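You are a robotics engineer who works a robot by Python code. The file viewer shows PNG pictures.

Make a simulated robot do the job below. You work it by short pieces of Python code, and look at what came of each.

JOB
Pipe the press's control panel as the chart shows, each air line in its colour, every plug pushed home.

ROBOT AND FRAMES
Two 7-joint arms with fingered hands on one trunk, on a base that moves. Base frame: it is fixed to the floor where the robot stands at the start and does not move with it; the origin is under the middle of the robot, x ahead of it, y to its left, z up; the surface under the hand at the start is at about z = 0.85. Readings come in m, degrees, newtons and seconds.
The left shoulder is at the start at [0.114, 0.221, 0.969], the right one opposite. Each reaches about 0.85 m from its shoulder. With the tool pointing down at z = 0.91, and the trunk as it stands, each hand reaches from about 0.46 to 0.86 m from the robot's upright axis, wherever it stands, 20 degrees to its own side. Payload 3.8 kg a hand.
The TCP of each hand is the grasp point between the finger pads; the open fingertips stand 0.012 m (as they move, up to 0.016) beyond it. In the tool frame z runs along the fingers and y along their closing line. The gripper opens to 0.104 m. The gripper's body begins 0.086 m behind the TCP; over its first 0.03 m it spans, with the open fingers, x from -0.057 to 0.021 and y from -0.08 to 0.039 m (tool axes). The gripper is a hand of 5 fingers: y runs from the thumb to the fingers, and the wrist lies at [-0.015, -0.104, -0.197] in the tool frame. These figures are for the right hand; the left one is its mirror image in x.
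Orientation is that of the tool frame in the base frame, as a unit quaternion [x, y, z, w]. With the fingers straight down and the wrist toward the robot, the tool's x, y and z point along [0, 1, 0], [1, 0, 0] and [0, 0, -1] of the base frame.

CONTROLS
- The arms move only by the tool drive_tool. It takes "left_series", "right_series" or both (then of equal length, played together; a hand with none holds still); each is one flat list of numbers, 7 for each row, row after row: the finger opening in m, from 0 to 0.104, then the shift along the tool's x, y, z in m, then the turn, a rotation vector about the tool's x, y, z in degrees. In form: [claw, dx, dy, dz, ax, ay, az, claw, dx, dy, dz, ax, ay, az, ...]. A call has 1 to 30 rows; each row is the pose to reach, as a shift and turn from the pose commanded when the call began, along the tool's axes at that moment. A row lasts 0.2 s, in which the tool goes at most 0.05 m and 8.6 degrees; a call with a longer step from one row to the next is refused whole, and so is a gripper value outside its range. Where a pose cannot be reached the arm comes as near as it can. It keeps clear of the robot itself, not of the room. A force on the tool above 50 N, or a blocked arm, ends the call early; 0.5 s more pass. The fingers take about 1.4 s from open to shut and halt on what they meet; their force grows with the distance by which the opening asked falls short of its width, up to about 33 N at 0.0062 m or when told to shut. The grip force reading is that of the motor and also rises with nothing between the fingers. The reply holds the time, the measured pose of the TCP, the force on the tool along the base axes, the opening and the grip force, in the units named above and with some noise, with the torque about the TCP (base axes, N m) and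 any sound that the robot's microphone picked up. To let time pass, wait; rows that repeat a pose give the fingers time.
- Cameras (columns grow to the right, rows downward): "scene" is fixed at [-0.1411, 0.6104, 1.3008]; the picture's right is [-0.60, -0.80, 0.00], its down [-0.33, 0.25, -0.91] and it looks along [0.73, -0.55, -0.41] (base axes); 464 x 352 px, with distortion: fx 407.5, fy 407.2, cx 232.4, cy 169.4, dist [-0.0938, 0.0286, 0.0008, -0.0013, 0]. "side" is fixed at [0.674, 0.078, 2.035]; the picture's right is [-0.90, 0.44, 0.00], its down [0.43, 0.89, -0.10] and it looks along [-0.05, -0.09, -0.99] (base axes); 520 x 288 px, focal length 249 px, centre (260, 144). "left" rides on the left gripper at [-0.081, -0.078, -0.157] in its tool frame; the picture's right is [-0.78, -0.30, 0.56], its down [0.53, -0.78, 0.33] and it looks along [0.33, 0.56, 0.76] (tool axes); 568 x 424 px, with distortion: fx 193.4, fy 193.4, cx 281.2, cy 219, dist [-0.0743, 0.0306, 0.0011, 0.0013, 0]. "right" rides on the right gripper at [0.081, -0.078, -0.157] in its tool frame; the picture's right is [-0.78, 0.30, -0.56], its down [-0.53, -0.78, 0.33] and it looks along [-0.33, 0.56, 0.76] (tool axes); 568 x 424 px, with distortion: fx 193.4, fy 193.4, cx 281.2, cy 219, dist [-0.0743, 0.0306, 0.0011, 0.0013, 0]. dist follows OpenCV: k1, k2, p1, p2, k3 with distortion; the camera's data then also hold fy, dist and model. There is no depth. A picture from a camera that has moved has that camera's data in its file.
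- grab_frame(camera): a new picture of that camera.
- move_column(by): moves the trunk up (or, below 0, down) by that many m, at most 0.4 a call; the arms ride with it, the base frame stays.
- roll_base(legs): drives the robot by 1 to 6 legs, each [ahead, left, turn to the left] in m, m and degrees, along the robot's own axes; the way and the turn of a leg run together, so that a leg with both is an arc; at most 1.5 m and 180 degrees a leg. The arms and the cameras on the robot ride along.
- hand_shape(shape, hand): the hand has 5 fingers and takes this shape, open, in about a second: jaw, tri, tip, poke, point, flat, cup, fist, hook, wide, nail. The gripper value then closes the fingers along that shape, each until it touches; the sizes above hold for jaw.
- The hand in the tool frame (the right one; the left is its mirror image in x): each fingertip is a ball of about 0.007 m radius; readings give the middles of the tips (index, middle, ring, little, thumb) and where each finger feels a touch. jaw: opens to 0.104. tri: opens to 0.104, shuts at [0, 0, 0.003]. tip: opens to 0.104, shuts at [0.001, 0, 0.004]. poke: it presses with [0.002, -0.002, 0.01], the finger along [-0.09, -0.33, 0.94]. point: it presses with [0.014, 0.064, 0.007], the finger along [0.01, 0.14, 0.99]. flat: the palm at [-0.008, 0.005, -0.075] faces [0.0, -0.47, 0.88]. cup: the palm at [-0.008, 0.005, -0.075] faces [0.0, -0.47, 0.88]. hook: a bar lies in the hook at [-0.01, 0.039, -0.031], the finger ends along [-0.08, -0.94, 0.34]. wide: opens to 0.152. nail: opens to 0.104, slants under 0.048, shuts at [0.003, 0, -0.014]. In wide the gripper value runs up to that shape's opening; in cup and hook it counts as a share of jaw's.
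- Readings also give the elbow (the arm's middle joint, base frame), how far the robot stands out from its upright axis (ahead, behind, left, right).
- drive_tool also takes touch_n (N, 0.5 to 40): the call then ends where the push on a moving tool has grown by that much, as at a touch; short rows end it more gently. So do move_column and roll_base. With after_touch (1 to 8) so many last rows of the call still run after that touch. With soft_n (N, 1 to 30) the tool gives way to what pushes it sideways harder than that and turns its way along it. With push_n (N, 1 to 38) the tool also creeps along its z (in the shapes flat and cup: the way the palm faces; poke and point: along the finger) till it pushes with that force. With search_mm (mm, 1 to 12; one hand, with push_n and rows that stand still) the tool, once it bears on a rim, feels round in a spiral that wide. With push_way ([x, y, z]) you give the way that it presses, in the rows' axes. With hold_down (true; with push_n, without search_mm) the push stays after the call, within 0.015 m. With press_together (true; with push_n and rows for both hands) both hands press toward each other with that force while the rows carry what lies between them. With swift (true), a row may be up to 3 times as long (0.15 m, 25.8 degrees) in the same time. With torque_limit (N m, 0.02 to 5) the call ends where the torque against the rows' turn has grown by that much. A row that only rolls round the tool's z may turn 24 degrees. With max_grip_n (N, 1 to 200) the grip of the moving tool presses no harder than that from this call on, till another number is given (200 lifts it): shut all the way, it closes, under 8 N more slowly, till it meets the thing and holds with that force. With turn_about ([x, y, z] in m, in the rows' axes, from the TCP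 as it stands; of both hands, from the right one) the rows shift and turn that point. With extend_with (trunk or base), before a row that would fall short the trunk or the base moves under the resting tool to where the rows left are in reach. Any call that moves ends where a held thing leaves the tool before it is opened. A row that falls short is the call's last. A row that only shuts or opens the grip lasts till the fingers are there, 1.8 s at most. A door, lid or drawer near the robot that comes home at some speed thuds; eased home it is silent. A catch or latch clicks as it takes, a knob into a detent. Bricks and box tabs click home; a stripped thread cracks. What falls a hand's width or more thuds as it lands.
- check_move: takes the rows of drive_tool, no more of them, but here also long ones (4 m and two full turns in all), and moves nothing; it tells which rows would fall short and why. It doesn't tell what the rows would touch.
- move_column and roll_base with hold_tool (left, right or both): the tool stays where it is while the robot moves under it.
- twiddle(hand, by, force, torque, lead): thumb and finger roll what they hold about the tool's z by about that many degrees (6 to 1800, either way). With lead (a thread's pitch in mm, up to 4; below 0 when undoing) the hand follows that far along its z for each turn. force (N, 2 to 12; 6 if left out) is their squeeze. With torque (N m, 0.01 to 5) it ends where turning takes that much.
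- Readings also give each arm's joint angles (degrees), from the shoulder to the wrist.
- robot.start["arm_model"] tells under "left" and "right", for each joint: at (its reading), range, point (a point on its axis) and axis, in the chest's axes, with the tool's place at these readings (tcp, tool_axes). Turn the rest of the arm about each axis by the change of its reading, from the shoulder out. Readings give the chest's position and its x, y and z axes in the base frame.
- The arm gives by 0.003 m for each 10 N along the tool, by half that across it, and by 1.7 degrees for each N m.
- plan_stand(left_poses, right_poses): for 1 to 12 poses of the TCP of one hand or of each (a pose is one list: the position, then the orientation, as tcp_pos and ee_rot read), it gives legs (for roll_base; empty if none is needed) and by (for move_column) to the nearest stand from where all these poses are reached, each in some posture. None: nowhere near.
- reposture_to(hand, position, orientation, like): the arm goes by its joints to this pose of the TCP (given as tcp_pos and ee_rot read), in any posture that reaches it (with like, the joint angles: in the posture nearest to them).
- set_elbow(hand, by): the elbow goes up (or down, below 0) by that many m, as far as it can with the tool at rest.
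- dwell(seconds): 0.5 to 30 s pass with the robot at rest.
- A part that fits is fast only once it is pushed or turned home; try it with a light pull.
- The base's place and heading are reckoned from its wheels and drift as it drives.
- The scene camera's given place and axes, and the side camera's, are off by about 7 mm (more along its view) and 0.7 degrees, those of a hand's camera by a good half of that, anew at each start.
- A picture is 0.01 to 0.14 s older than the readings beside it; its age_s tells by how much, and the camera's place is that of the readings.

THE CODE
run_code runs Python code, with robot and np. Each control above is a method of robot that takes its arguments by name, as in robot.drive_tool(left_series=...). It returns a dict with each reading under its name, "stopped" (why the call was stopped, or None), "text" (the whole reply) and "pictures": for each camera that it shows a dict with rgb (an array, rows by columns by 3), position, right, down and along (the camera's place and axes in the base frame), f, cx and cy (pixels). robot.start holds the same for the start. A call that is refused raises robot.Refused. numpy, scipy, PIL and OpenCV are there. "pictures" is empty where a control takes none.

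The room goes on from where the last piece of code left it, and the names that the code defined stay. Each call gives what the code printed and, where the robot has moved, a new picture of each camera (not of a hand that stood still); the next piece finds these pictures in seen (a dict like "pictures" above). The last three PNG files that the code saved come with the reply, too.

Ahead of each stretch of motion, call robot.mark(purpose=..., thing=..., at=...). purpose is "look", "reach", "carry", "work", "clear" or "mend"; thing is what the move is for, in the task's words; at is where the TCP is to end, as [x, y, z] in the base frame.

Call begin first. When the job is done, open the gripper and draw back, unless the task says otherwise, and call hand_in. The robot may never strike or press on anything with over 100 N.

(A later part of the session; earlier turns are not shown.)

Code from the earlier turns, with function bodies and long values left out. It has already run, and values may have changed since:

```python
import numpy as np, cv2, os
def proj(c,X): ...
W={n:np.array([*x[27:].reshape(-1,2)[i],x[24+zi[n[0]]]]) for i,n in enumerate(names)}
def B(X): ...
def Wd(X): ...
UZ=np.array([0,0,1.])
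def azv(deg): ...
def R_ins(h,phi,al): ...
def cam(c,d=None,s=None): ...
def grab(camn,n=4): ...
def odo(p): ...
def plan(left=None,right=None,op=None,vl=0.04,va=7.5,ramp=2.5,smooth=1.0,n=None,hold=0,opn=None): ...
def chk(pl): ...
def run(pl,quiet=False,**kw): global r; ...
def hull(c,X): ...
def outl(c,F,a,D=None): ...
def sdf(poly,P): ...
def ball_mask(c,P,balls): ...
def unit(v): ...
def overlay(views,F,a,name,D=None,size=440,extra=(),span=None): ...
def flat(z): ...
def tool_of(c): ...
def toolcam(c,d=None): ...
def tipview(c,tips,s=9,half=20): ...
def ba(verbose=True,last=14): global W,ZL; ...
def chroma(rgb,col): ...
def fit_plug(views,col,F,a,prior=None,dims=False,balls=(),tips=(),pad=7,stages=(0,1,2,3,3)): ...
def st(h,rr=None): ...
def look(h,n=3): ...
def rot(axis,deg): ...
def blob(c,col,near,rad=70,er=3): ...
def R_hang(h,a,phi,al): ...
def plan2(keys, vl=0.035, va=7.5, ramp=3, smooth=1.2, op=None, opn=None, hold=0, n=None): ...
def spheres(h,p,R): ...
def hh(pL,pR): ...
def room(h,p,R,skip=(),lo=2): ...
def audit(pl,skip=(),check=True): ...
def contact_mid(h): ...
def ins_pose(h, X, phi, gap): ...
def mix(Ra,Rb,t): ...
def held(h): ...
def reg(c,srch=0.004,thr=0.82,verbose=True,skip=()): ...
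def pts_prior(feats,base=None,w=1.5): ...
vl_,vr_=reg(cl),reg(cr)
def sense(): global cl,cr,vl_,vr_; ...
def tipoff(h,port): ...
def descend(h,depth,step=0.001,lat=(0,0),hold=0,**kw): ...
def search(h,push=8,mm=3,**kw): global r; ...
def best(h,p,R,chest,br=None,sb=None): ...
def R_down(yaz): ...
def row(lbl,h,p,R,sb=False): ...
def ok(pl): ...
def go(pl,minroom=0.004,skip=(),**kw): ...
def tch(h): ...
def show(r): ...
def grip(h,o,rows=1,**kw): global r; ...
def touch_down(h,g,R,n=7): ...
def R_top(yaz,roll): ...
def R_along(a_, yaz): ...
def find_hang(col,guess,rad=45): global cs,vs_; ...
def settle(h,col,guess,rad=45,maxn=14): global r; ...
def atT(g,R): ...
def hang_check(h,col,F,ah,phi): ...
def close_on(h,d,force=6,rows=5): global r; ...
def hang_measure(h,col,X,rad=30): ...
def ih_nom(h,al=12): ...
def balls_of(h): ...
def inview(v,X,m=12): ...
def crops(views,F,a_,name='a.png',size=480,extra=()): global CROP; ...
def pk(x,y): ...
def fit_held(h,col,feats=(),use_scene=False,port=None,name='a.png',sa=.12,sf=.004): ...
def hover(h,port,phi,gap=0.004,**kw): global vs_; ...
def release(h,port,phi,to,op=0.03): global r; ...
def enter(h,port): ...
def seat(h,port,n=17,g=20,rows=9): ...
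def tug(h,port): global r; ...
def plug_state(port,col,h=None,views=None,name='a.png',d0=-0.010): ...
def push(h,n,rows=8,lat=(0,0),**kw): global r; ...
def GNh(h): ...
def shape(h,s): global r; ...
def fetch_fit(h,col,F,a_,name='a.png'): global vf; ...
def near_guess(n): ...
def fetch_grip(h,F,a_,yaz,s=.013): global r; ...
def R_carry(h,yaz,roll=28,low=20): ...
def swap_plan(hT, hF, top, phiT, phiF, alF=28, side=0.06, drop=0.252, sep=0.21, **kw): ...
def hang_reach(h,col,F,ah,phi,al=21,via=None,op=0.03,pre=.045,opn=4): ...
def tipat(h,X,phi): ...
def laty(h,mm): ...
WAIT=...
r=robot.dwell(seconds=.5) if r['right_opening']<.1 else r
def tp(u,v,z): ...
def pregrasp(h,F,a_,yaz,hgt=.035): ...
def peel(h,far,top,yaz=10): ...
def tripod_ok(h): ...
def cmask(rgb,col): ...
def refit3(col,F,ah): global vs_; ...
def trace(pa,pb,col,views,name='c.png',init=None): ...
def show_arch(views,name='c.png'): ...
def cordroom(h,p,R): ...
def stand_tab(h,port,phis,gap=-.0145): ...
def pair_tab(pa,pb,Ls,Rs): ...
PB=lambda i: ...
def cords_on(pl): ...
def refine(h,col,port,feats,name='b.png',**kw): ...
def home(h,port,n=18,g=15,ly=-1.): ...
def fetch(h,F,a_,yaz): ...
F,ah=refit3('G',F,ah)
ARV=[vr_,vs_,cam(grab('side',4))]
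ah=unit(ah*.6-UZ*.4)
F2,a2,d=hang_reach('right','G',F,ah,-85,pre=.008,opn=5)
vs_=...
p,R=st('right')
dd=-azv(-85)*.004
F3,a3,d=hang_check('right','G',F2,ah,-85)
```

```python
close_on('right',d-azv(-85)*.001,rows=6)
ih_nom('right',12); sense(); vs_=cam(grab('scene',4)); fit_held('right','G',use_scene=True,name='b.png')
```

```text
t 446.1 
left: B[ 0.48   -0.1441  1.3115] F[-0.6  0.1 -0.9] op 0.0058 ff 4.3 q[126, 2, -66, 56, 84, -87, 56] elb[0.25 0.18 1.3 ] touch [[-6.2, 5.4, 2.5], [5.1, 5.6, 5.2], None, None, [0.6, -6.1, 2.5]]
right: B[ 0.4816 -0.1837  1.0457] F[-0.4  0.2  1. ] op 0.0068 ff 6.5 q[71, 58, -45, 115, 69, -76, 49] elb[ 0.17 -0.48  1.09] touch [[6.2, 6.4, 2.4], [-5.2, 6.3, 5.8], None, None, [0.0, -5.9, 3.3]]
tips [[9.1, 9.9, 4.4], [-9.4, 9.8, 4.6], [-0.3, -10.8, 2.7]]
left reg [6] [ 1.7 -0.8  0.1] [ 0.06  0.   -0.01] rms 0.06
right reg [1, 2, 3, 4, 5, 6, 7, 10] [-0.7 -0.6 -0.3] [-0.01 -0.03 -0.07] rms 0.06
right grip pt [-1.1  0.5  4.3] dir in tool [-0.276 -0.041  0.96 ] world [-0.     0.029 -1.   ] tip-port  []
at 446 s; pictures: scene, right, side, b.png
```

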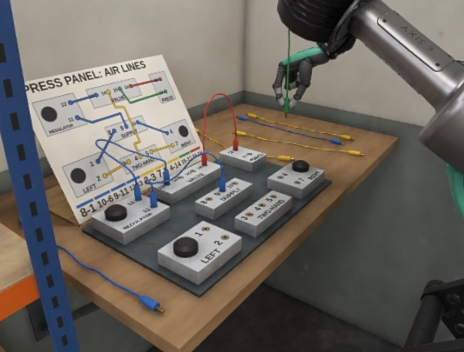

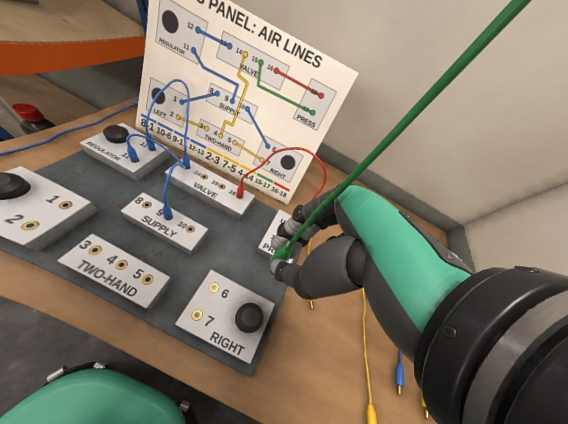

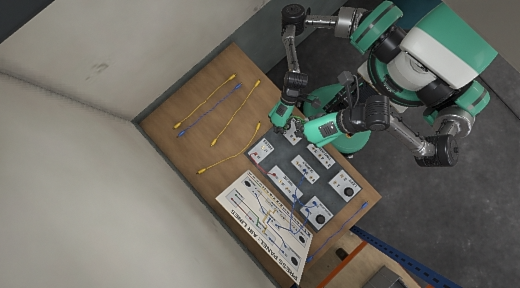

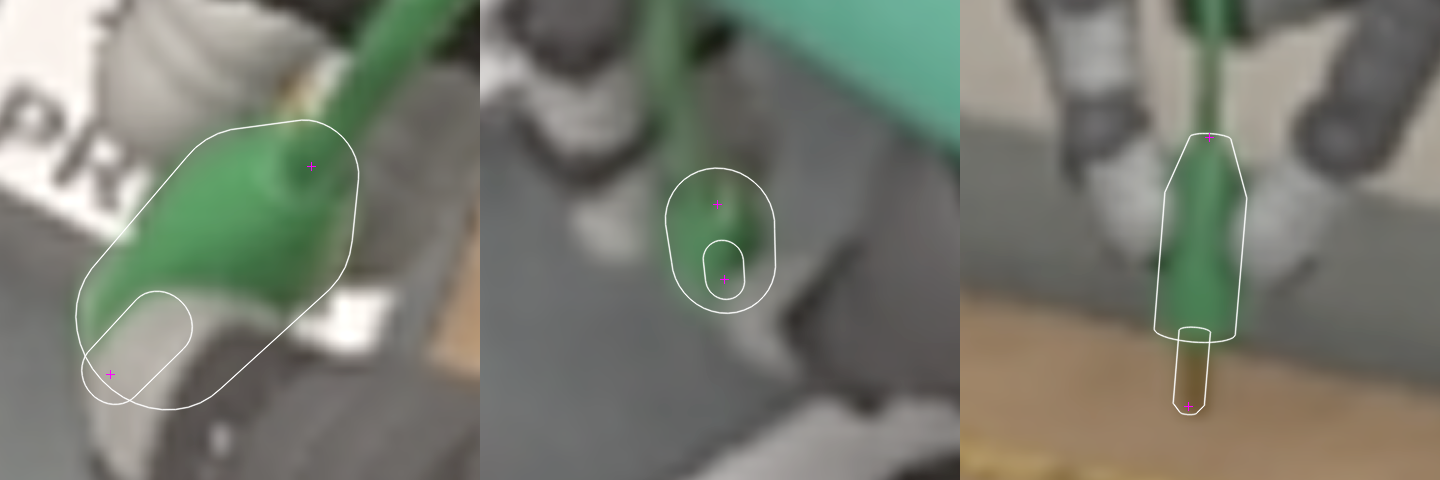

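```python
def cam_at(h,pose):
    v=dict(vl_ if h=='left' else vr_); p0,R0=st(h); p,R=pose; M=R@R0.T
    v['position']=p+M@(v['position']-p0)
    for k in ('right','down','along'): v[k]=M@v[k]
    return v
def sees(h,pose,X):
    v=cam_at(h,pose); d=v['position']-X; b=B(d); return proj(v,X)[0].round(), 'el %.0f az %.0f dist %.2f'%(np.degrees(np.arcsin(d[2]/np.linalg.norm(d))),np.degrees(np.arctan2(b[1],b[0])),np.linalg.norm(d))
keys=[{'left':tipat('left',[.525,-.05,1.18],80),'right':tipat('right',[.505,-.225,1.01],-95)},
      {'left':tipat('left',PB(15)+[-.02,0,.13],82),'right':tipat('right',PB(17)+[-.025,-.04,.085],-108)},
      {'left':tipat('left',PB(15)+[0,0,.025],82),'right':tipat('right',PB(17)+[-.01,-.025,.04],-110)}]
pl=plan2(keys,vl=.03,ramp=4,hold=1); audit(pl); cords_on(pl)
print(sees('right',keys[-1]['right'],W['p15']),sees('left',keys[-1]['left'],W['p17']), hh(ins_pose('left',W['p15'],82,-.0145),keys[-1]['right']))
```

```text
left {'wall': 262, 'rack': 283, 'bench': 96, 'blocks': 62, 'chart': 73, 'knob': 184, 'plugs': 39}
right {'wall': 329, 'rack': 501, 'bench': 110, 'blocks': 76, 'chart': 149, 'knob': 106, 'plugs': 55}
hands [84, 81, 95, 120, 112, 87, 69, 54, 47, 46]
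span [267, 254, 240, 236, 228, 220, 216, 209, 203, 202]
left [27, 36, 41, 42, 40, 38, 38]
right [29, 30, 33, 37, 42, 44, 45]
rows 20 ['every row is in reach']
left cords [303, 283, 249, 214, 170, 126, 88, 54, 37, 35]
right cords [132, 129, 123, 116, 101, 86, 71, 55, 43, 41]
(array([105., 216.]), 'el 53 az -133 dist 0.30') (array([468., 211.]), 'el 58 az 106 dist 0.26') 0.06053647304212111
at 446 s; pictures: scene, side
```

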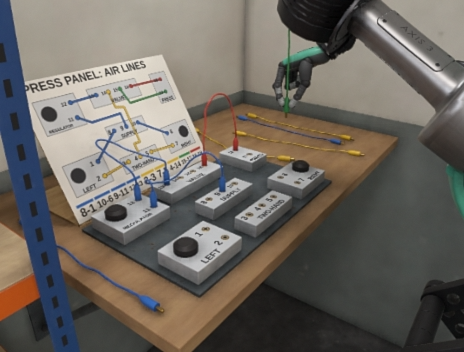

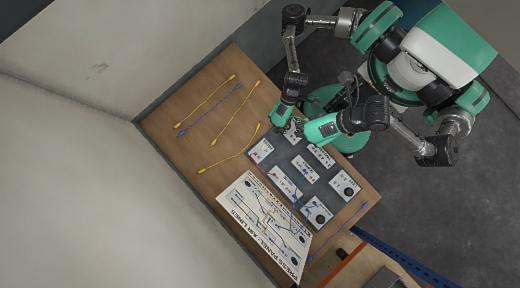

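```python
robot.mark(purpose='carry',thing='green air line to ports 15 and 17',at=odo(keys[-1]['left'][0]))
go(pl,max_grip_n=12)
sense(); vs_=cam(grab('scene',4)); fit_held('left','G',port=15); fit_held('right','G',port=17,name='b.png')
```

```text
t 450.9 
left: B[ 0.6328 -0.0266  0.9465] F[ 0.6  0.5 -0.4] op 0.0043 ff 11.9 q[93, 15, -83, 61, 65, -58, 45] elb[0.29 0.25 1.13] touch [[-5.8, 5.5, 3.6], [5.1, 4.3, 6.2], None, None, [-0.6, -6.1, 3.1]]
right: B[ 0.5782 -0.2235  0.9646] F[-0.1  0.3 -0.6] op 0.0041 ff 11.9 q[68, 48, -53, 99, 44, -75, 68] elb[ 0.2  -0.44  1.06] touch [[5.1, 5.7, 3.3], [-5.0, 6.2, 6.2], None, None, [-0.6, -4.4, 3.1]]
left miss [-1.5  0.3 -0.3] 0.52
right miss [ 0.4 -0.6  2.6] 0.51
left reg [10, 15, 17] [-0.7 -0.5 -0.1] [-0.01  0.02 -0.03] rms 0.06
right reg [6, 10, 14, 15, 17] [-0.3 -1.2 -0.7] [ 0.02 -0.   -0.1 ] rms 0.15
left grip pt [-0.3  0.5  4.6] dir in tool [ 0.21  -0.049  0.977] world [-0.051  0.047 -0.998] tip-port [-4.6  4.3 23.7] []
right grip pt [-1.4  0.6  4. ] dir in tool [-0.256 -0.043  0.966] world [ 0.002  0.028 -1.   ] tip-port [ -9.5 -24.1  41.7] []
at 451 s; pictures: scene, right, left, side, a.png, b.png
```

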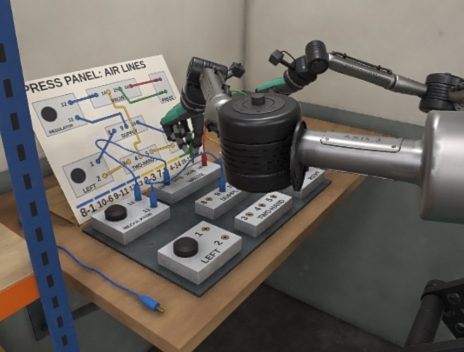

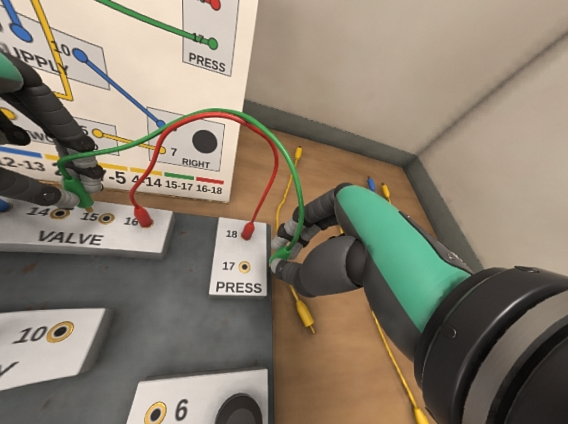

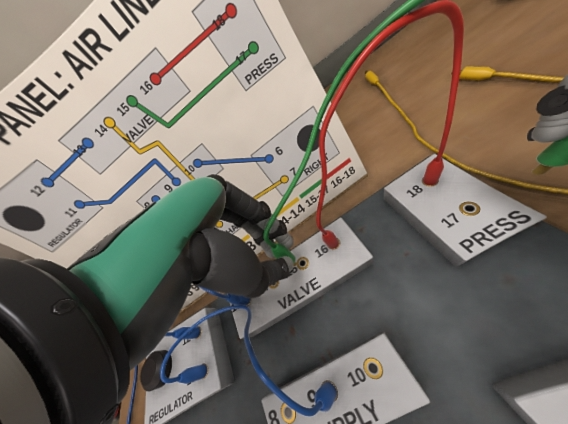

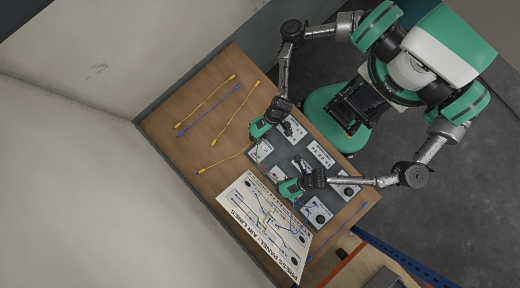

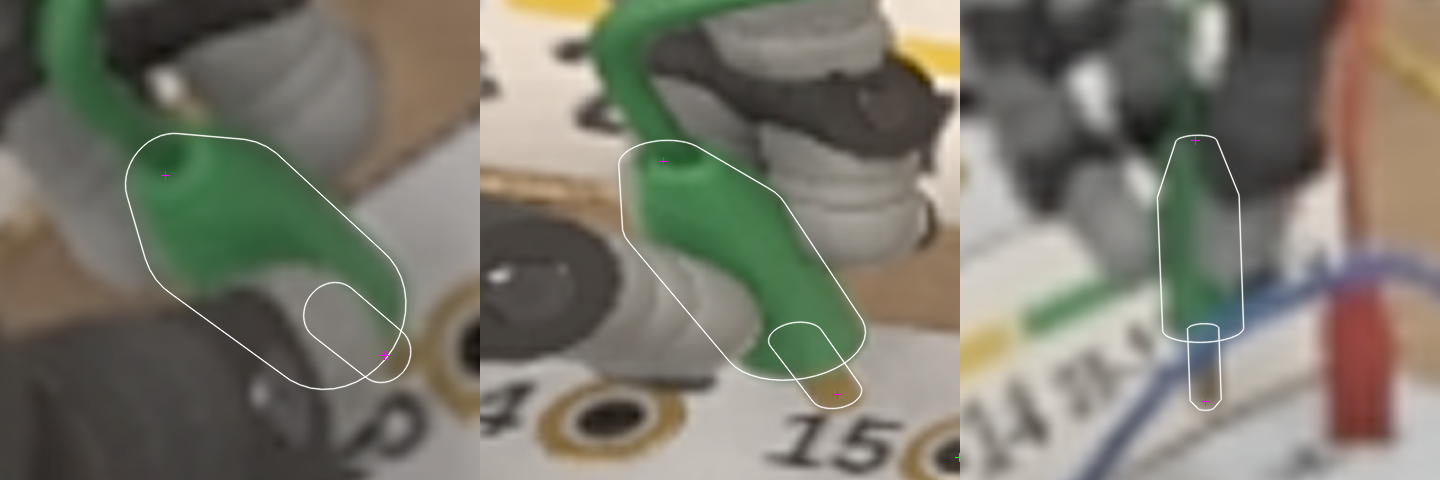

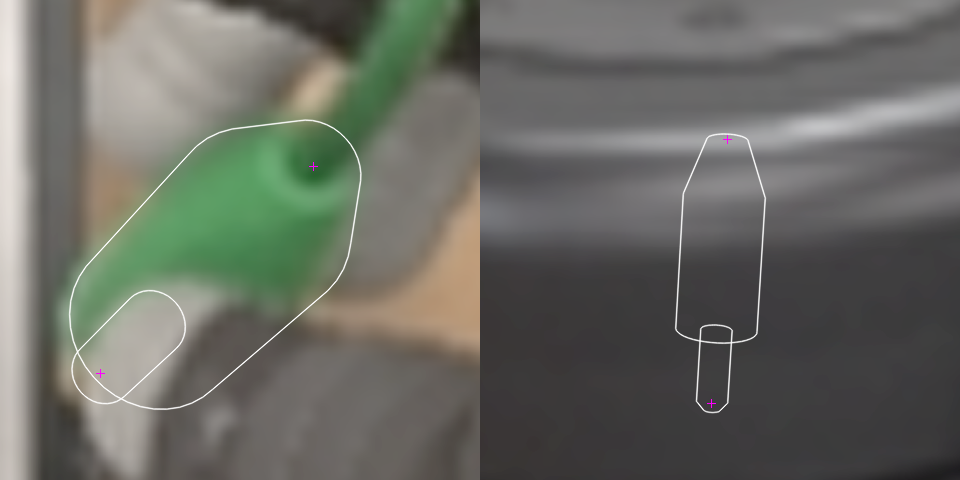

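```python
refine('left','G',15,[(-.034,161,160),(-.034,672,155),(.0135,835,392)])
hover('left',15,82)
fit_held('left','G',port=15,sa=.02,sf=.002)
```

```text
left grip pt [-0.2  1.2  4.5] dir in tool [ 0.215 -0.077  0.974] world [-0.077  0.057 -0.995] tip-port [-4.7  4.5 23.8] [[0.1, 0.2], [-0.0, -0.0], [-0.0, 0.3]]
t 452.3 
left: B[ 0.6349 -0.0261  0.9267] F[0.7 0.2 0. ] op 0.0043 ff 11.4 q[90, 19, -85, 67, 60, -51, 52] elb[0.29 0.27 1.12] touch [[-5.5, 4.9, 2.9], [5.1, 5.1, 5.7], None, None, [0.8, -5.8, 2.2]]
right: B[ 0.5783 -0.2224  0.9635] F[ 0.9 -0.6  0.4] op 0.0043 ff 12.5 q[68, 48, -53, 99, 44, -75, 68] elb[ 0.2  -0.44  1.06] touch [[6.6, 6.1, 2.1], [-5.0, 6.2, 5.6], None, None, [0.2, -5.2, 2.5]]
left reg [10, 17] [ 0.9 -0.3 -0.3] [0.03 0.02 0.03] rms 0.04
right reg [6, 10, 15, 17] [-0.3 -1.2 -0.6] [ 0.02  0.01 -0.06] rms 0.16
tip-port [0.4 0.2 4.3]
left grip pt [-0.4  1.3  4.4] dir in tool [ 0.215 -0.077  0.974] world [ 0.003 -0.004 -1.   ] tip-port [0.5 0.1 4.4] []
at 452 s; pictures: scene, left, side, b.png, a.png
```

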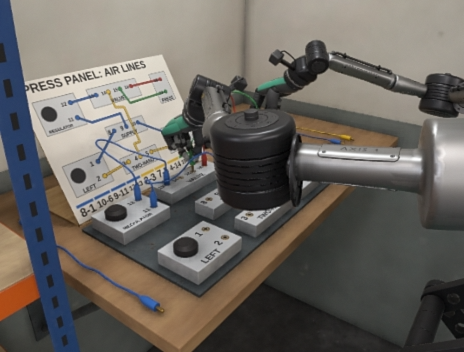

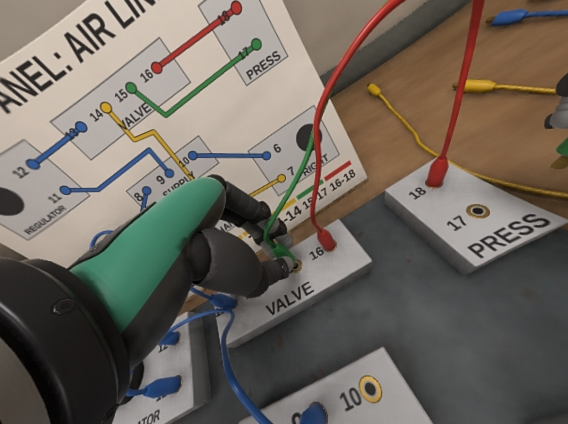

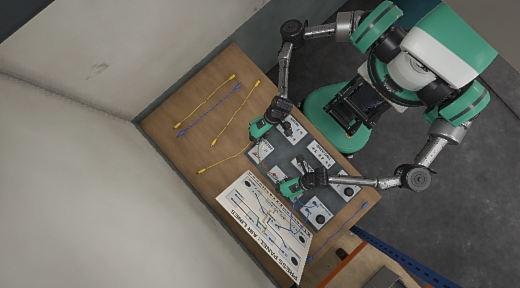

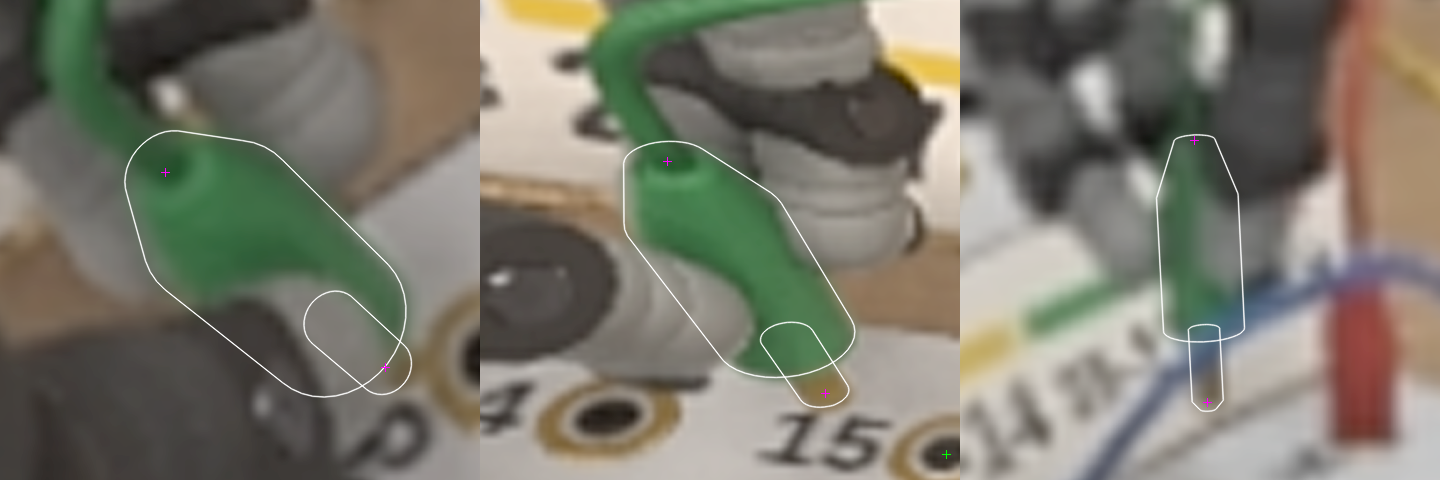

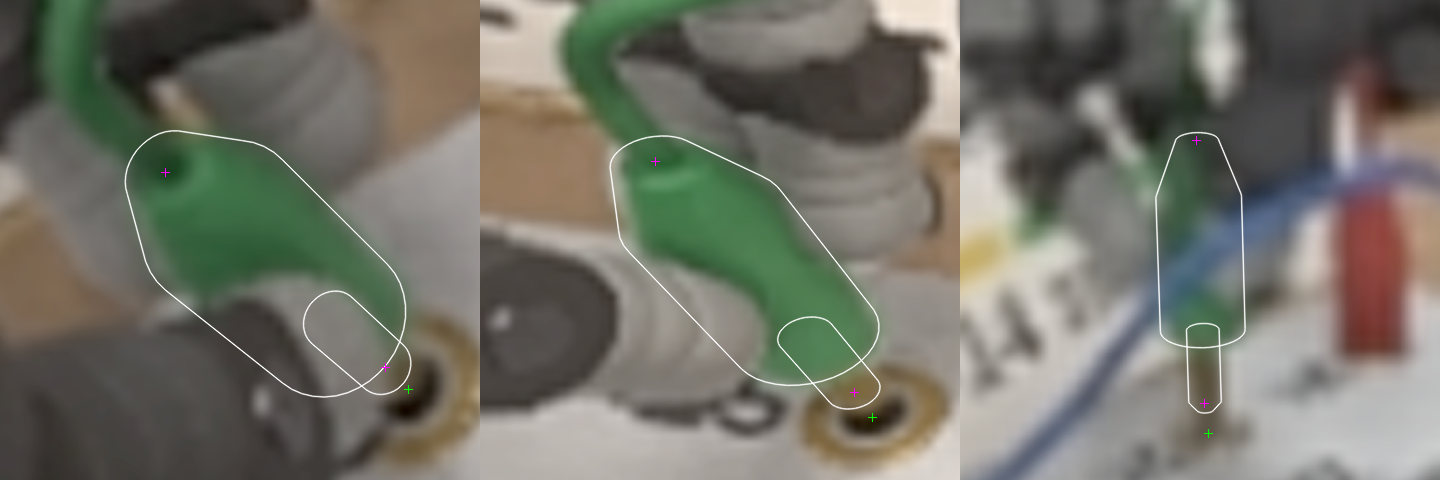

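```python
done=home('left',15); print(done)
if done:
    to=(Wd([.625,.005,.99]),R_ins('left',80,17))
    w=release('left',15,82,to); w[1]=(w[1][0]-azv(82)*.015,w[1][1])
    pl=plan(left=w,right=[tipat('right',PB(17)+[-.003,-.008,.033],-116),tipat('right',PB(17)+[0,0,.016],-120)],vl=.018,smooth=.7,hold=1); cords_on(pl)
    go(pl,skip=(15,),minroom=0)
    sense(); vs_=cam(grab('scene',4)); plug_state(15,'G',d0=-.014,name='b.png',views=[vr_,vs_]); fit_held('right','G',port=17)
```

```text
entered [ 0.6 -0.1 -7.5] [0.7 1.9 5.6]  0.0054 [[-5.9, 4.7, 3.4], [5.1, 6.2, 8.1], None, None, [-0.3, -5.8, 2.5]]
t 456.8 
left: B[ 0.6339 -0.0282  0.9015] F[-1.4  1.7 15.2] op 0.0062 ff 15.3 q[88, 18, -86, 66, 58, -49, 53] elb[0.28 0.26 1.1 ] touch [[-5.9, 6.0, 3.0], [6.7, 6.2, 9.0], None, None, [0.7, -3.9, 3.0]]
right: B[ 0.5769 -0.222   0.9639] F[-0.4 -0.2 -0.2] op 0.0044 ff 12.7 q[68, 48, -53, 99, 44, -75, 68] elb[ 0.2  -0.44  1.06] touch [[5.6, 5.5, 3.3], [-4.9, 5.8, 6.4], None, None, [-0.1, -5.0, 3.5]]
EXTRA ['heard: snap']
depth [ -0.2  -1.  -20.2]
tug [-0.6  0.7 -6.3] [ -0.8  -0.5 -16.6] 0.0042 []
True
released 0.0312 None
left cords [12, 15, 25, 36, 37]
right cords [39, 31, 24, 20, 20]
left room {'blocks': 20}
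right room {'plugs': 27}
t 463.3 
left: B[0.625  0.0037 0.9923] F[-0.3  0.4  0.6] op 0.0312 ff 0.0 q[93, 23, -77, 67, 73, -60, 40] elb[0.28 0.29 1.13]
right: B[ 0.5881 -0.1992  0.9392] F[-1.1 -0.2 -0.5] op 0.0045 ff 11.8 q[69, 40, -57, 96, 34, -82, 80] elb[ 0.22 -0.41  1.05] touch [[6.1, 6.1, 2.9], [-5.0, 6.6, 6.0], None, None, [-0.7, -5.8, 2.6]]
left miss [ 0.  -1.3  2.3] 0.26
right miss [ 0.2 -2.   1.4] 0.35
left reg [6, 8, 10, 17] [-0.2 -0.3  0.9] [ 0.01 -0.01 -0.01] rms 0.12
right reg [10, 14, 17] [-0.2 -1.3 -0.4] [ 0.05 -0.02 -0.02] rms 0.12
port 15 face over ring -0.3 mm lean [0.1 1.3]
right grip pt [-0.9  0.6  4.1] dir in tool [-0.245 -0.047  0.969] world [ 0.006  0.012 -1.   ] tip-port [ 0.7 -1.5 17.1] []
at 463 s; pictures: scene, right, left, side, b.png, a.png
```

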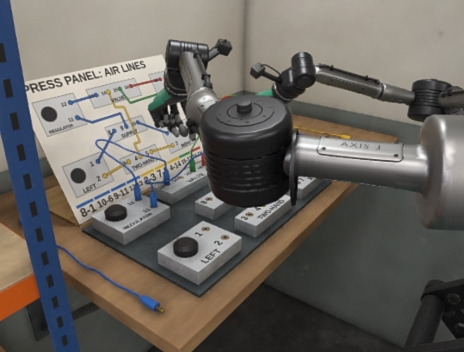

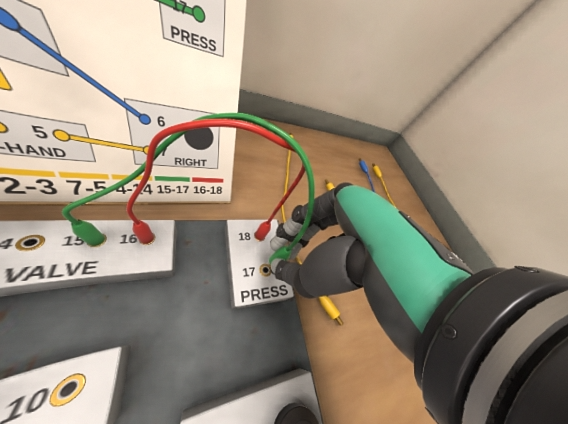

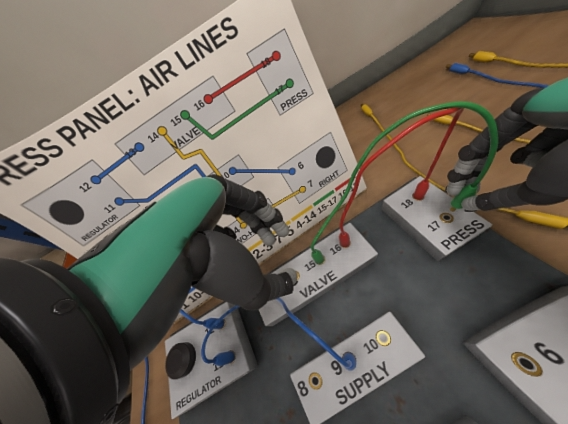

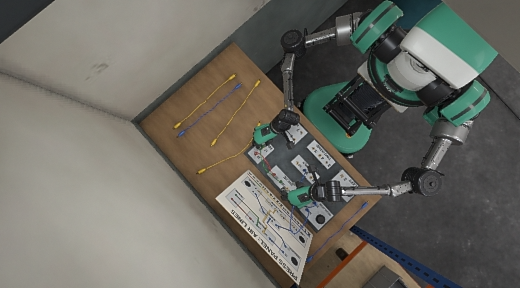

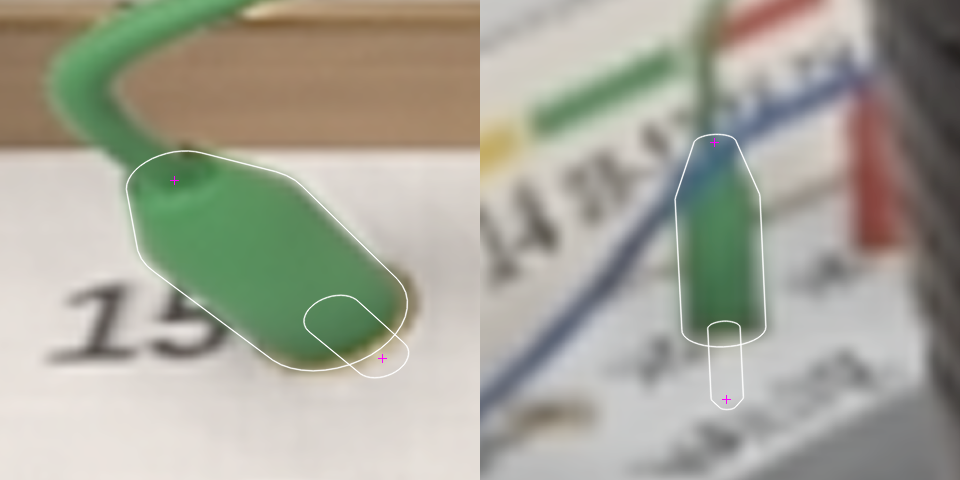

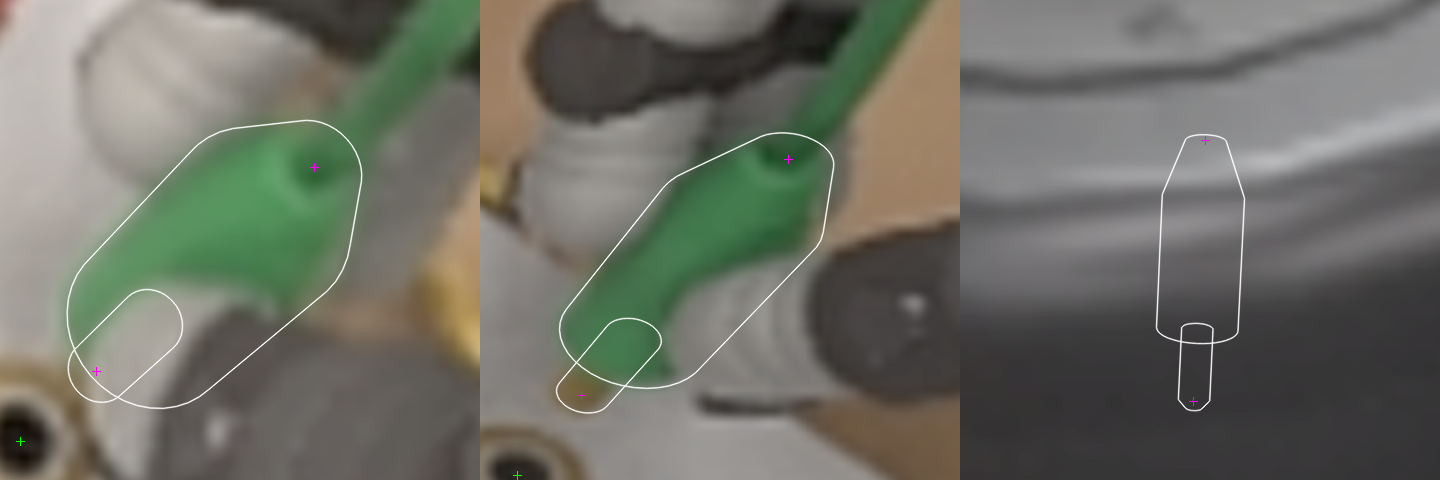

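```python
refine('right','G',17,[(-.034,315,165),(-.034,787,155),(.0135,577,388)])
hover('right',17,-120)
fit_held('right','G',port=17,sa=.02,sf=.002)
```

```text
right grip pt [-1.   1.1  4.2] dir in tool [-0.244 -0.034  0.969] world [ 0.017  0.006 -1.   ] tip-port [ 1.4 -2.  17. ] [[0.1, -0.1], [0.0, 0.2], [0.1, 0.2]]
right room {'plugs': 22}
t 464.2 
left: B[0.6244 0.0042 0.994 ] F[0.1 0.6 0.6] op 0.0312 ff 0.0 q[93, 23, -77, 67, 73, -59, 40] elb[0.28 0.29 1.13]
right: B[ 0.5862 -0.1958  0.9246] F[-0.9 -0.   0.1] op 0.0049 ff 12.1 q[68, 40, -57, 95, 32, -82, 80] elb[ 0.22 -0.41  1.05] touch [[7.4, 5.5, 2.8], [-4.9, 4.9, 6.1], None, None, [0.5, -5.4, 3.0]]
left reg [6, 8, 10] [ 1.1 -0.3  0. ] [-0.   -0.04 -0.04] rms 0.04
right reg [10, 14] [ 0.9  0.  -0.8] [ 0.14 -0.07 -0.07] rms 0.09
tip-port [-0.2  0.7  3.2]
right grip pt [-0.5  0.6  4.8] dir in tool [-0.244 -0.036  0.969] world [ 0.002 -0.002 -1.   ] tip-port [-0.4  1.5  2.7] []
at 464 s; pictures: scene, right, side, b.png, a.png
```

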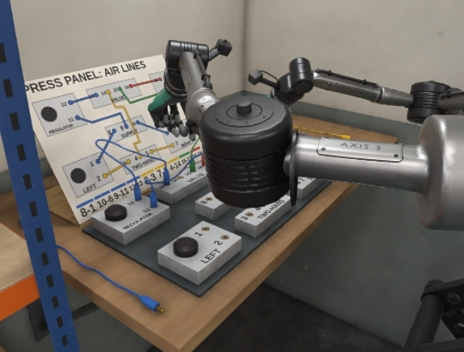

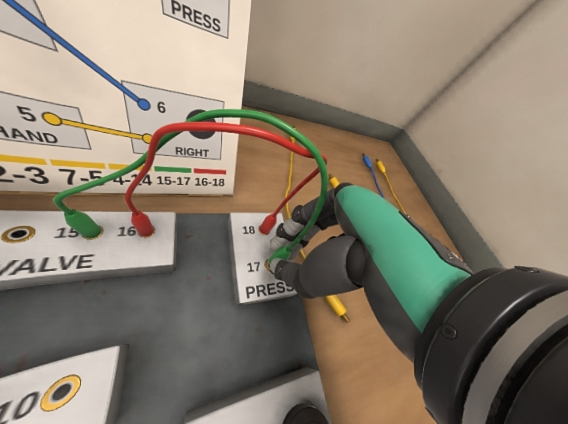

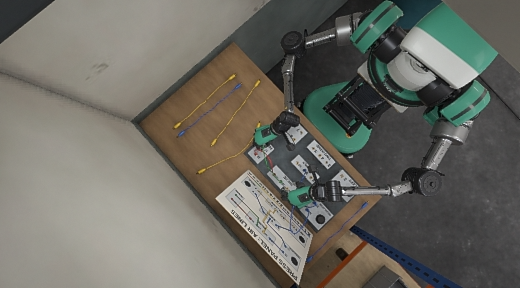

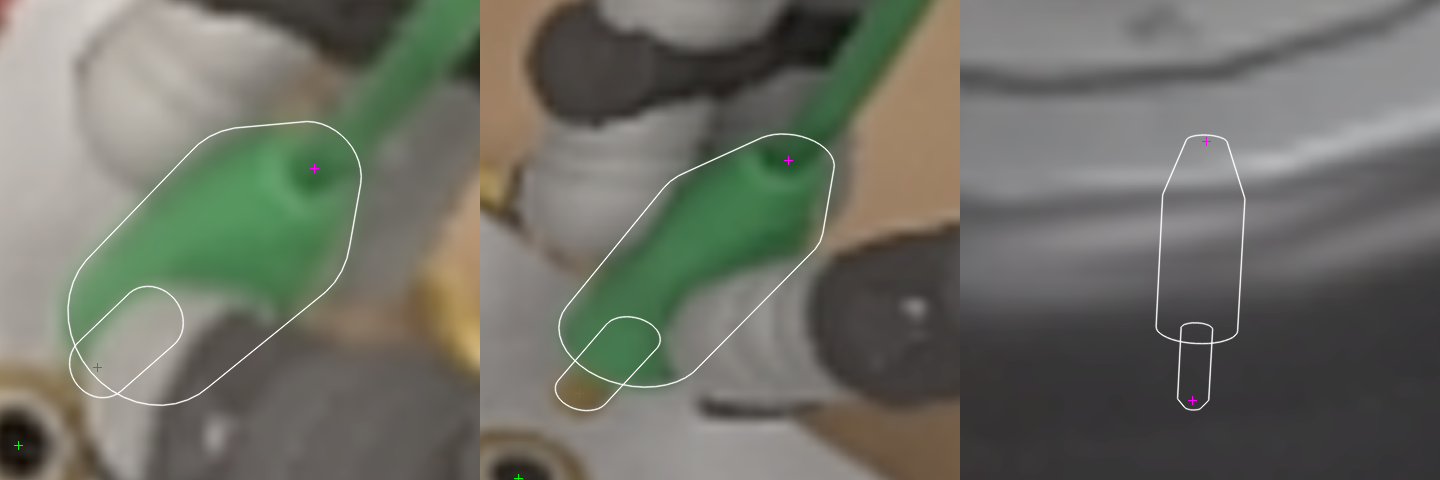

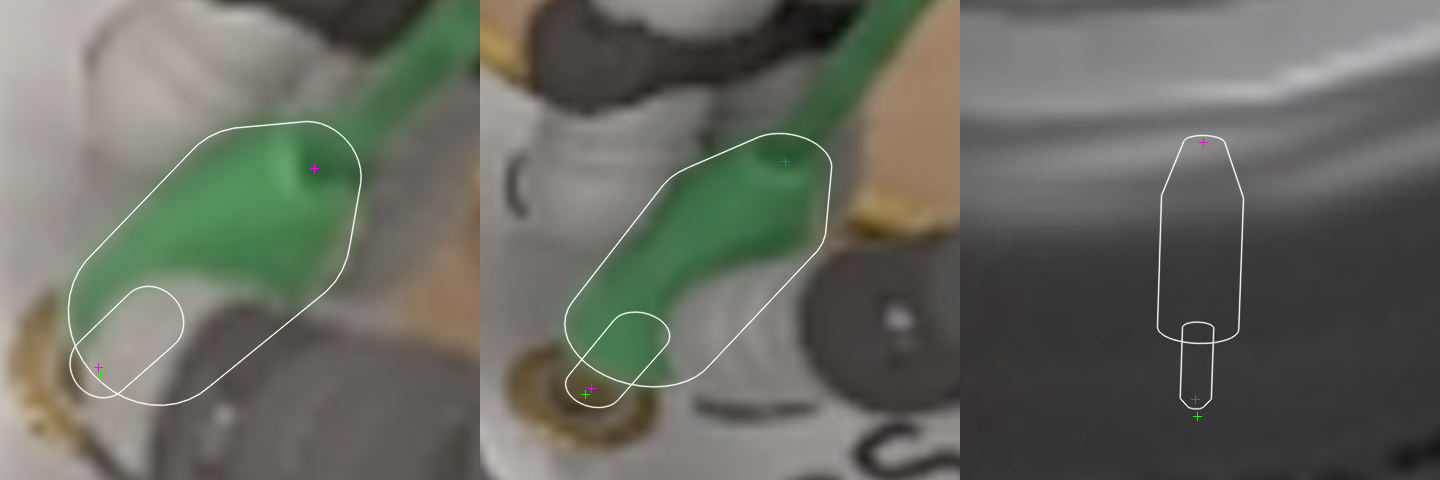

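```python
done=home('right',17); print(done)
```

```text
entered [ 0.7 -0.1 -6.2] [-0.9 -0.9  3.2]  0.0052 [[6.5, 5.4, 2.2], [-4.9, 5.4, 7.5], None, None, [1.4, -5.7, 3.2]]
t 468.5 
left: B[0.6237 0.0033 0.993 ] F[-0.3 -0.1 -1. ] op 0.0312 ff 0.2 q[93, 23, -77, 67, 73, -59, 40] elb[0.28 0.29 1.13]
right: B[ 0.5878 -0.1984  0.9055] F[-0.1 -2.1 15.4] op 0.0056 ff 15.0 q[66, 40, -58, 94, 30, -79, 81] elb[ 0.21 -0.41  1.03] touch [[6.3, 5.6, 3.6], [-4.0, 6.9, 8.5], None, None, [1.2, -5.9, 3.5]]
EXTRA ['heard: snap']
depth [  0.8  -0.3 -16.9]
tug [-0.4 -0.7 -2.7] [ -0.1   0.3 -14.6] 0.0045 []
True
at 471 s; pictures: scene, right, side
```

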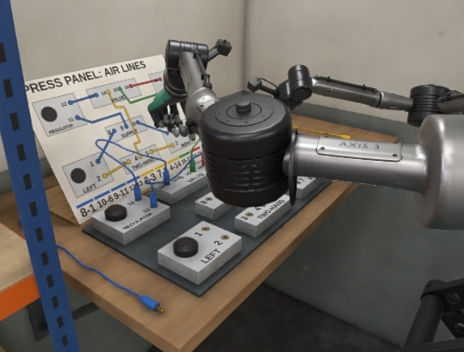

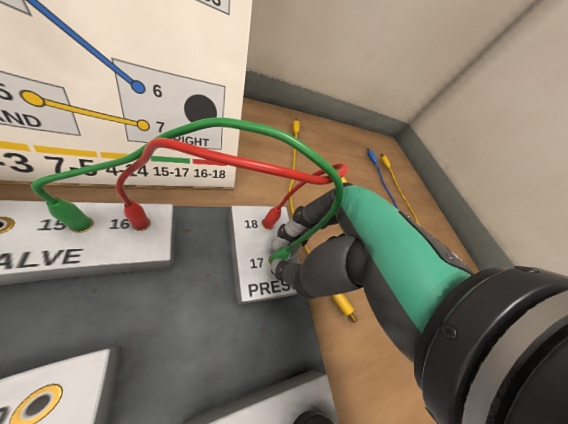

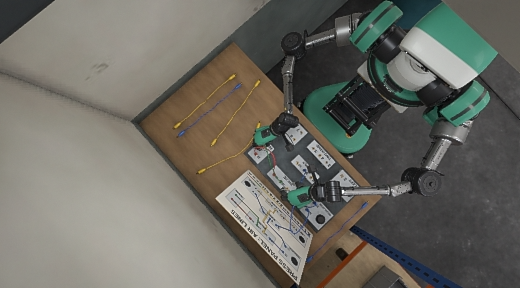

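```python
F,a_=near_guess('B2n'); print(B(F),B(a_)); to=pregrasp('right',F,a_,-90,hgt=.06); Rk=to[1]
w=release('right',17,-120,to); R0=w[0][1]
wr=w[:2]+[(Wd([.535,-.31,.985]),mix(R0,Rk,.35)),(Wd([.485,-.45,.97]),mix(R0,Rk,.92)),to]
wl=[(Wd([.585,.015,1.07]),R_ins('left',80,18)),(Wd([.49,-.04,1.10]),R_ins('left',80,20)),WAIT]
pl=plan(right=wr,left=wl,vl=.04,smooth=.9,ramp=4,hold=1); audit(pl,skip=(17,),check=False); cords_on(pl)
go(pl,skip=(17,),minroom=0)
robot.mark(purpose='reach',thing='plug of a blue air line',at=odo(to[0]-UZ*.06))
shape('right','nail')
sense(); plug_state(17,'G',d0=-.014,name='b.png',views=[vl_])
F,a_=fetch_fit('right','B',F,a_)
```

```text
[ 0.4584 -0.5002  0.858 ] [-0.9998 -0.0174  0.    ]
released 0.0296 None
left {'wall': 268, 'rack': 221, 'bench': 142, 'blocks': 107, 'chart': 102, 'knob': 175, 'plugs': 65}
right {'wall': 142, 'rack': 460, 'bench': 53, 'blocks': 28, 'chart': 114, 'knob': 86, 'plugs': 20}
hands [83, 103, 145, 196, 218, 241, 238, 238]
left [47, 51, 55, 46, 42, 42]
right [48, 42, 30, 21, 23, 23]
left cords [39, 48, 75, 101, 122, 143, 149, 151]
right cords [19, 49, 108, 156, 164, 188, 208, 213]
right room {'blocks': 28, 'plugs': 20}
t 476.5 
left: B[ 0.4605 -0.0999  1.0783] F[-0.2  0.5  0.4] op 0.0312 ff 0.0 q[102, 26, -77, 102, 69, -72, 75] elb[0.27 0.31 1.18]
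right: B[ 0.4684 -0.5005  0.9053] F[-1.  -0.1 -0.3] op 0.0296 ff 0.1 q[61, 62, -50, 91, 38, -108, 103] elb[ 0.14 -0.49  1.07]
left miss [-1.5  0.1 -1.7] 0.15
right miss [-0.3  0.1  1.8] 0.15
left reg [1, 2, 3, 4, 5, 6, 7] [ 1.5 -1.6  0.5] [ 0.02 -0.02 -0.06] rms 0.06
right no ports
port 17 face over ring -0.4 mm lean [-0.9  0.7]
plug [ 0.4571 -0.4983  0.858 ] az 178.2 in tool [-0.2  1.  61.6]
at 482 s; pictures: scene, right, left, side, b.png, a.png
```

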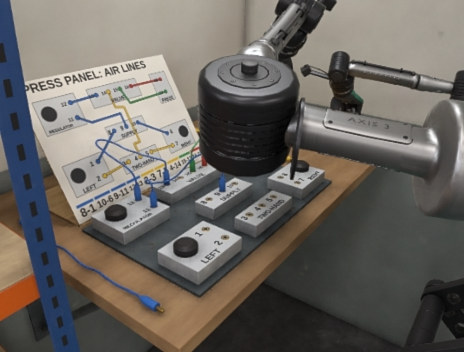

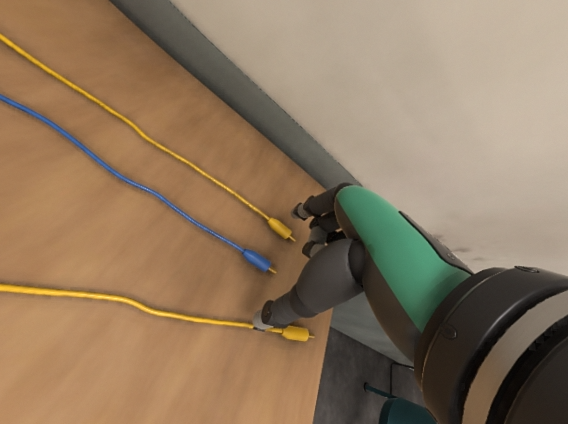

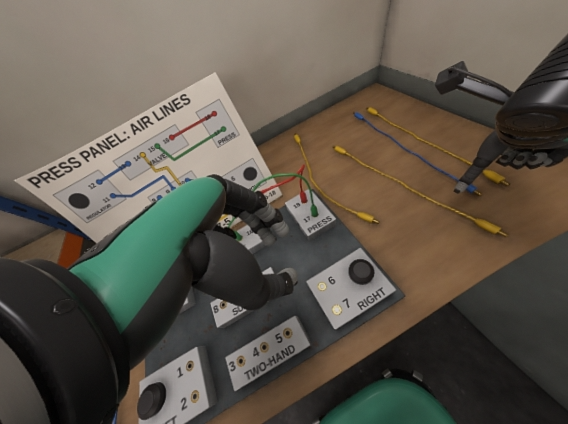

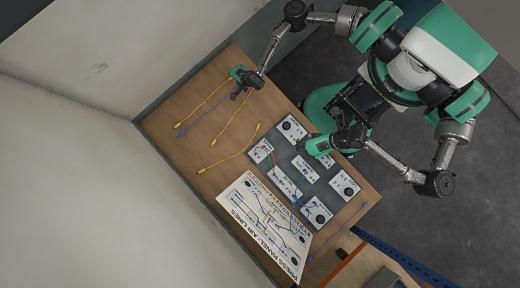

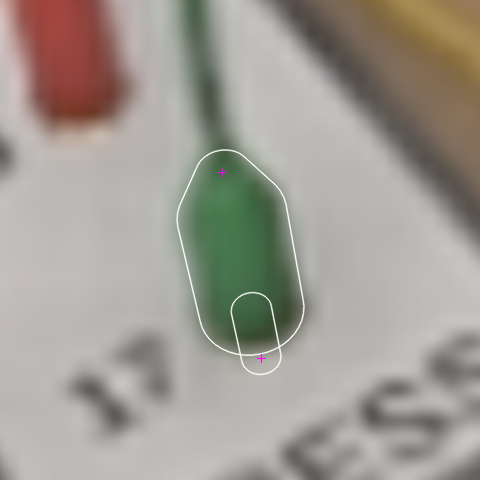

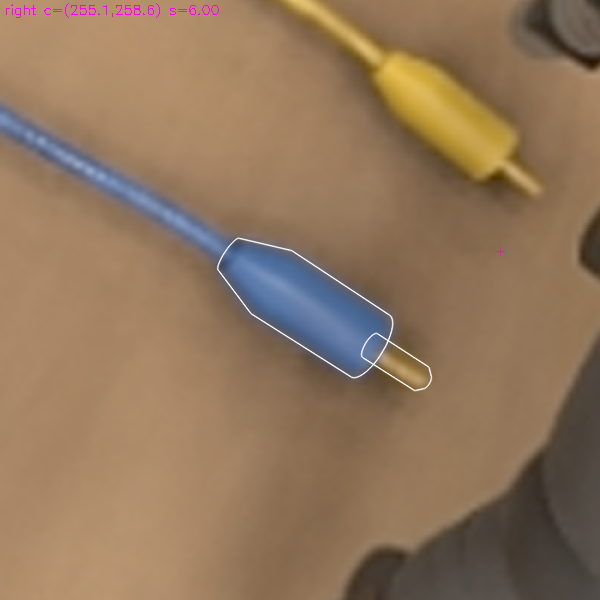

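```python
got=fetch('right',F,a_,-90); print(got)
def pinch_ok(h):
    t=r.get(h+'_touch'); return t is not None and t[0] is not None and t[4] is not None and r[h+'_opening']>.007 and t[4][2]<-.012
if got and pinch_ok('right'):
    p,R=st('right'); Rt=R_carry('right',10)
    wp=[(Wd([.50,-.50,.98]),mix(R,Rt,.08)),(Wd([.565,-.51,1.12]),mix(R,Rt,.35)),(Wd([.61,-.515,1.26]),mix(R,Rt,.65)),(Wd([.55,-.41,1.34]),mix(R,Rt,.87)),(Wd([.47,-.28,1.36]),Rt)]
    pl=plan(right=wp,vl=.028,ramp=6)
    robot.mark(purpose='carry',thing='blue air line for 10-6',at=odo(wp[-1][0]))
    go(pl,minroom=.012)
    F,ah=hang_measure('left','B',Wd([.472,-.222,1.03]),rad=40)
```

```text
op 0.0271
touch [-0.4 -0.6 -1.8] [0.3 0.  2.5]
t 490.6 
left: B[ 0.4601 -0.1     1.0795] F[ 1.1  0.1 -0.4] op 0.0312 ff 0.0 q[102, 26, -77, 102, 69, -72, 75] elb[0.27 0.31 1.18]
right: B[ 0.4676 -0.4985  0.8422] F[0.2 0.2 3.5] op 0.0097 ff 5.1 q[56, 59, -51, 86, 35, -103, 108] elb[ 0.14 -0.48  1.05] touch [[3.9, 9.3, -10.9], None, None, None, [3.0, -8.1, -15.1]]
t 492.1 
left: B[ 0.4605 -0.1003  1.0792] F[-0.6  0.3  0.2] op 0.0312 ff 0.1 q[102, 26, -77, 102, 69, -72, 75] elb[0.27 0.31 1.18]
right: B[ 0.4675 -0.4995  0.8752] F[0.2 0.6 0.2] op 0.0094 ff 5.1 q[58, 60, -49, 88, 36, -106, 106] elb[ 0.14 -0.48  1.06] touch [[3.2, 6.7, -13.4], None, None, None, [2.5, -8.4, -14.3]]
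True
right room {'bench': 25}
t 499.8 
left: B[ 0.4606 -0.1002  1.0792] F[-0.5  1.   0.5] op 0.0312 ff 0.0 q[102, 26, -77, 102, 69, -72, 75] elb[0.27 0.3  1.18]
right: B[ 0.4705 -0.2836  1.3651] F[-0.5  0.4  0.1] op 0.0094 ff 4.6 q[111, 48, -43, 102, 52, -101, 21] elb[ 0.2  -0.45  1.22] touch [[2.6, 6.0, -13.8], None, None, None, [3.4, -7.9, -14.6]]
right miss [ 0.5 -3.6  5.1] 0.74
settled after 7 [382.  200.8] t 507.4
left reg [1, 2, 3, 4, 5, 6, 7, 8] [ 1.5 -1.5  0.5] [ 0.02 -0.03 -0.07] rms 0.11
right no ports
blob [ 0.4701 -0.2357  1.035 ] score 3.7
face [ 0.471  -0.2375  1.0171] [ 0.0089 -0.0412 -0.9991]
at 507 s; pictures: scene, right, side, b.png
```

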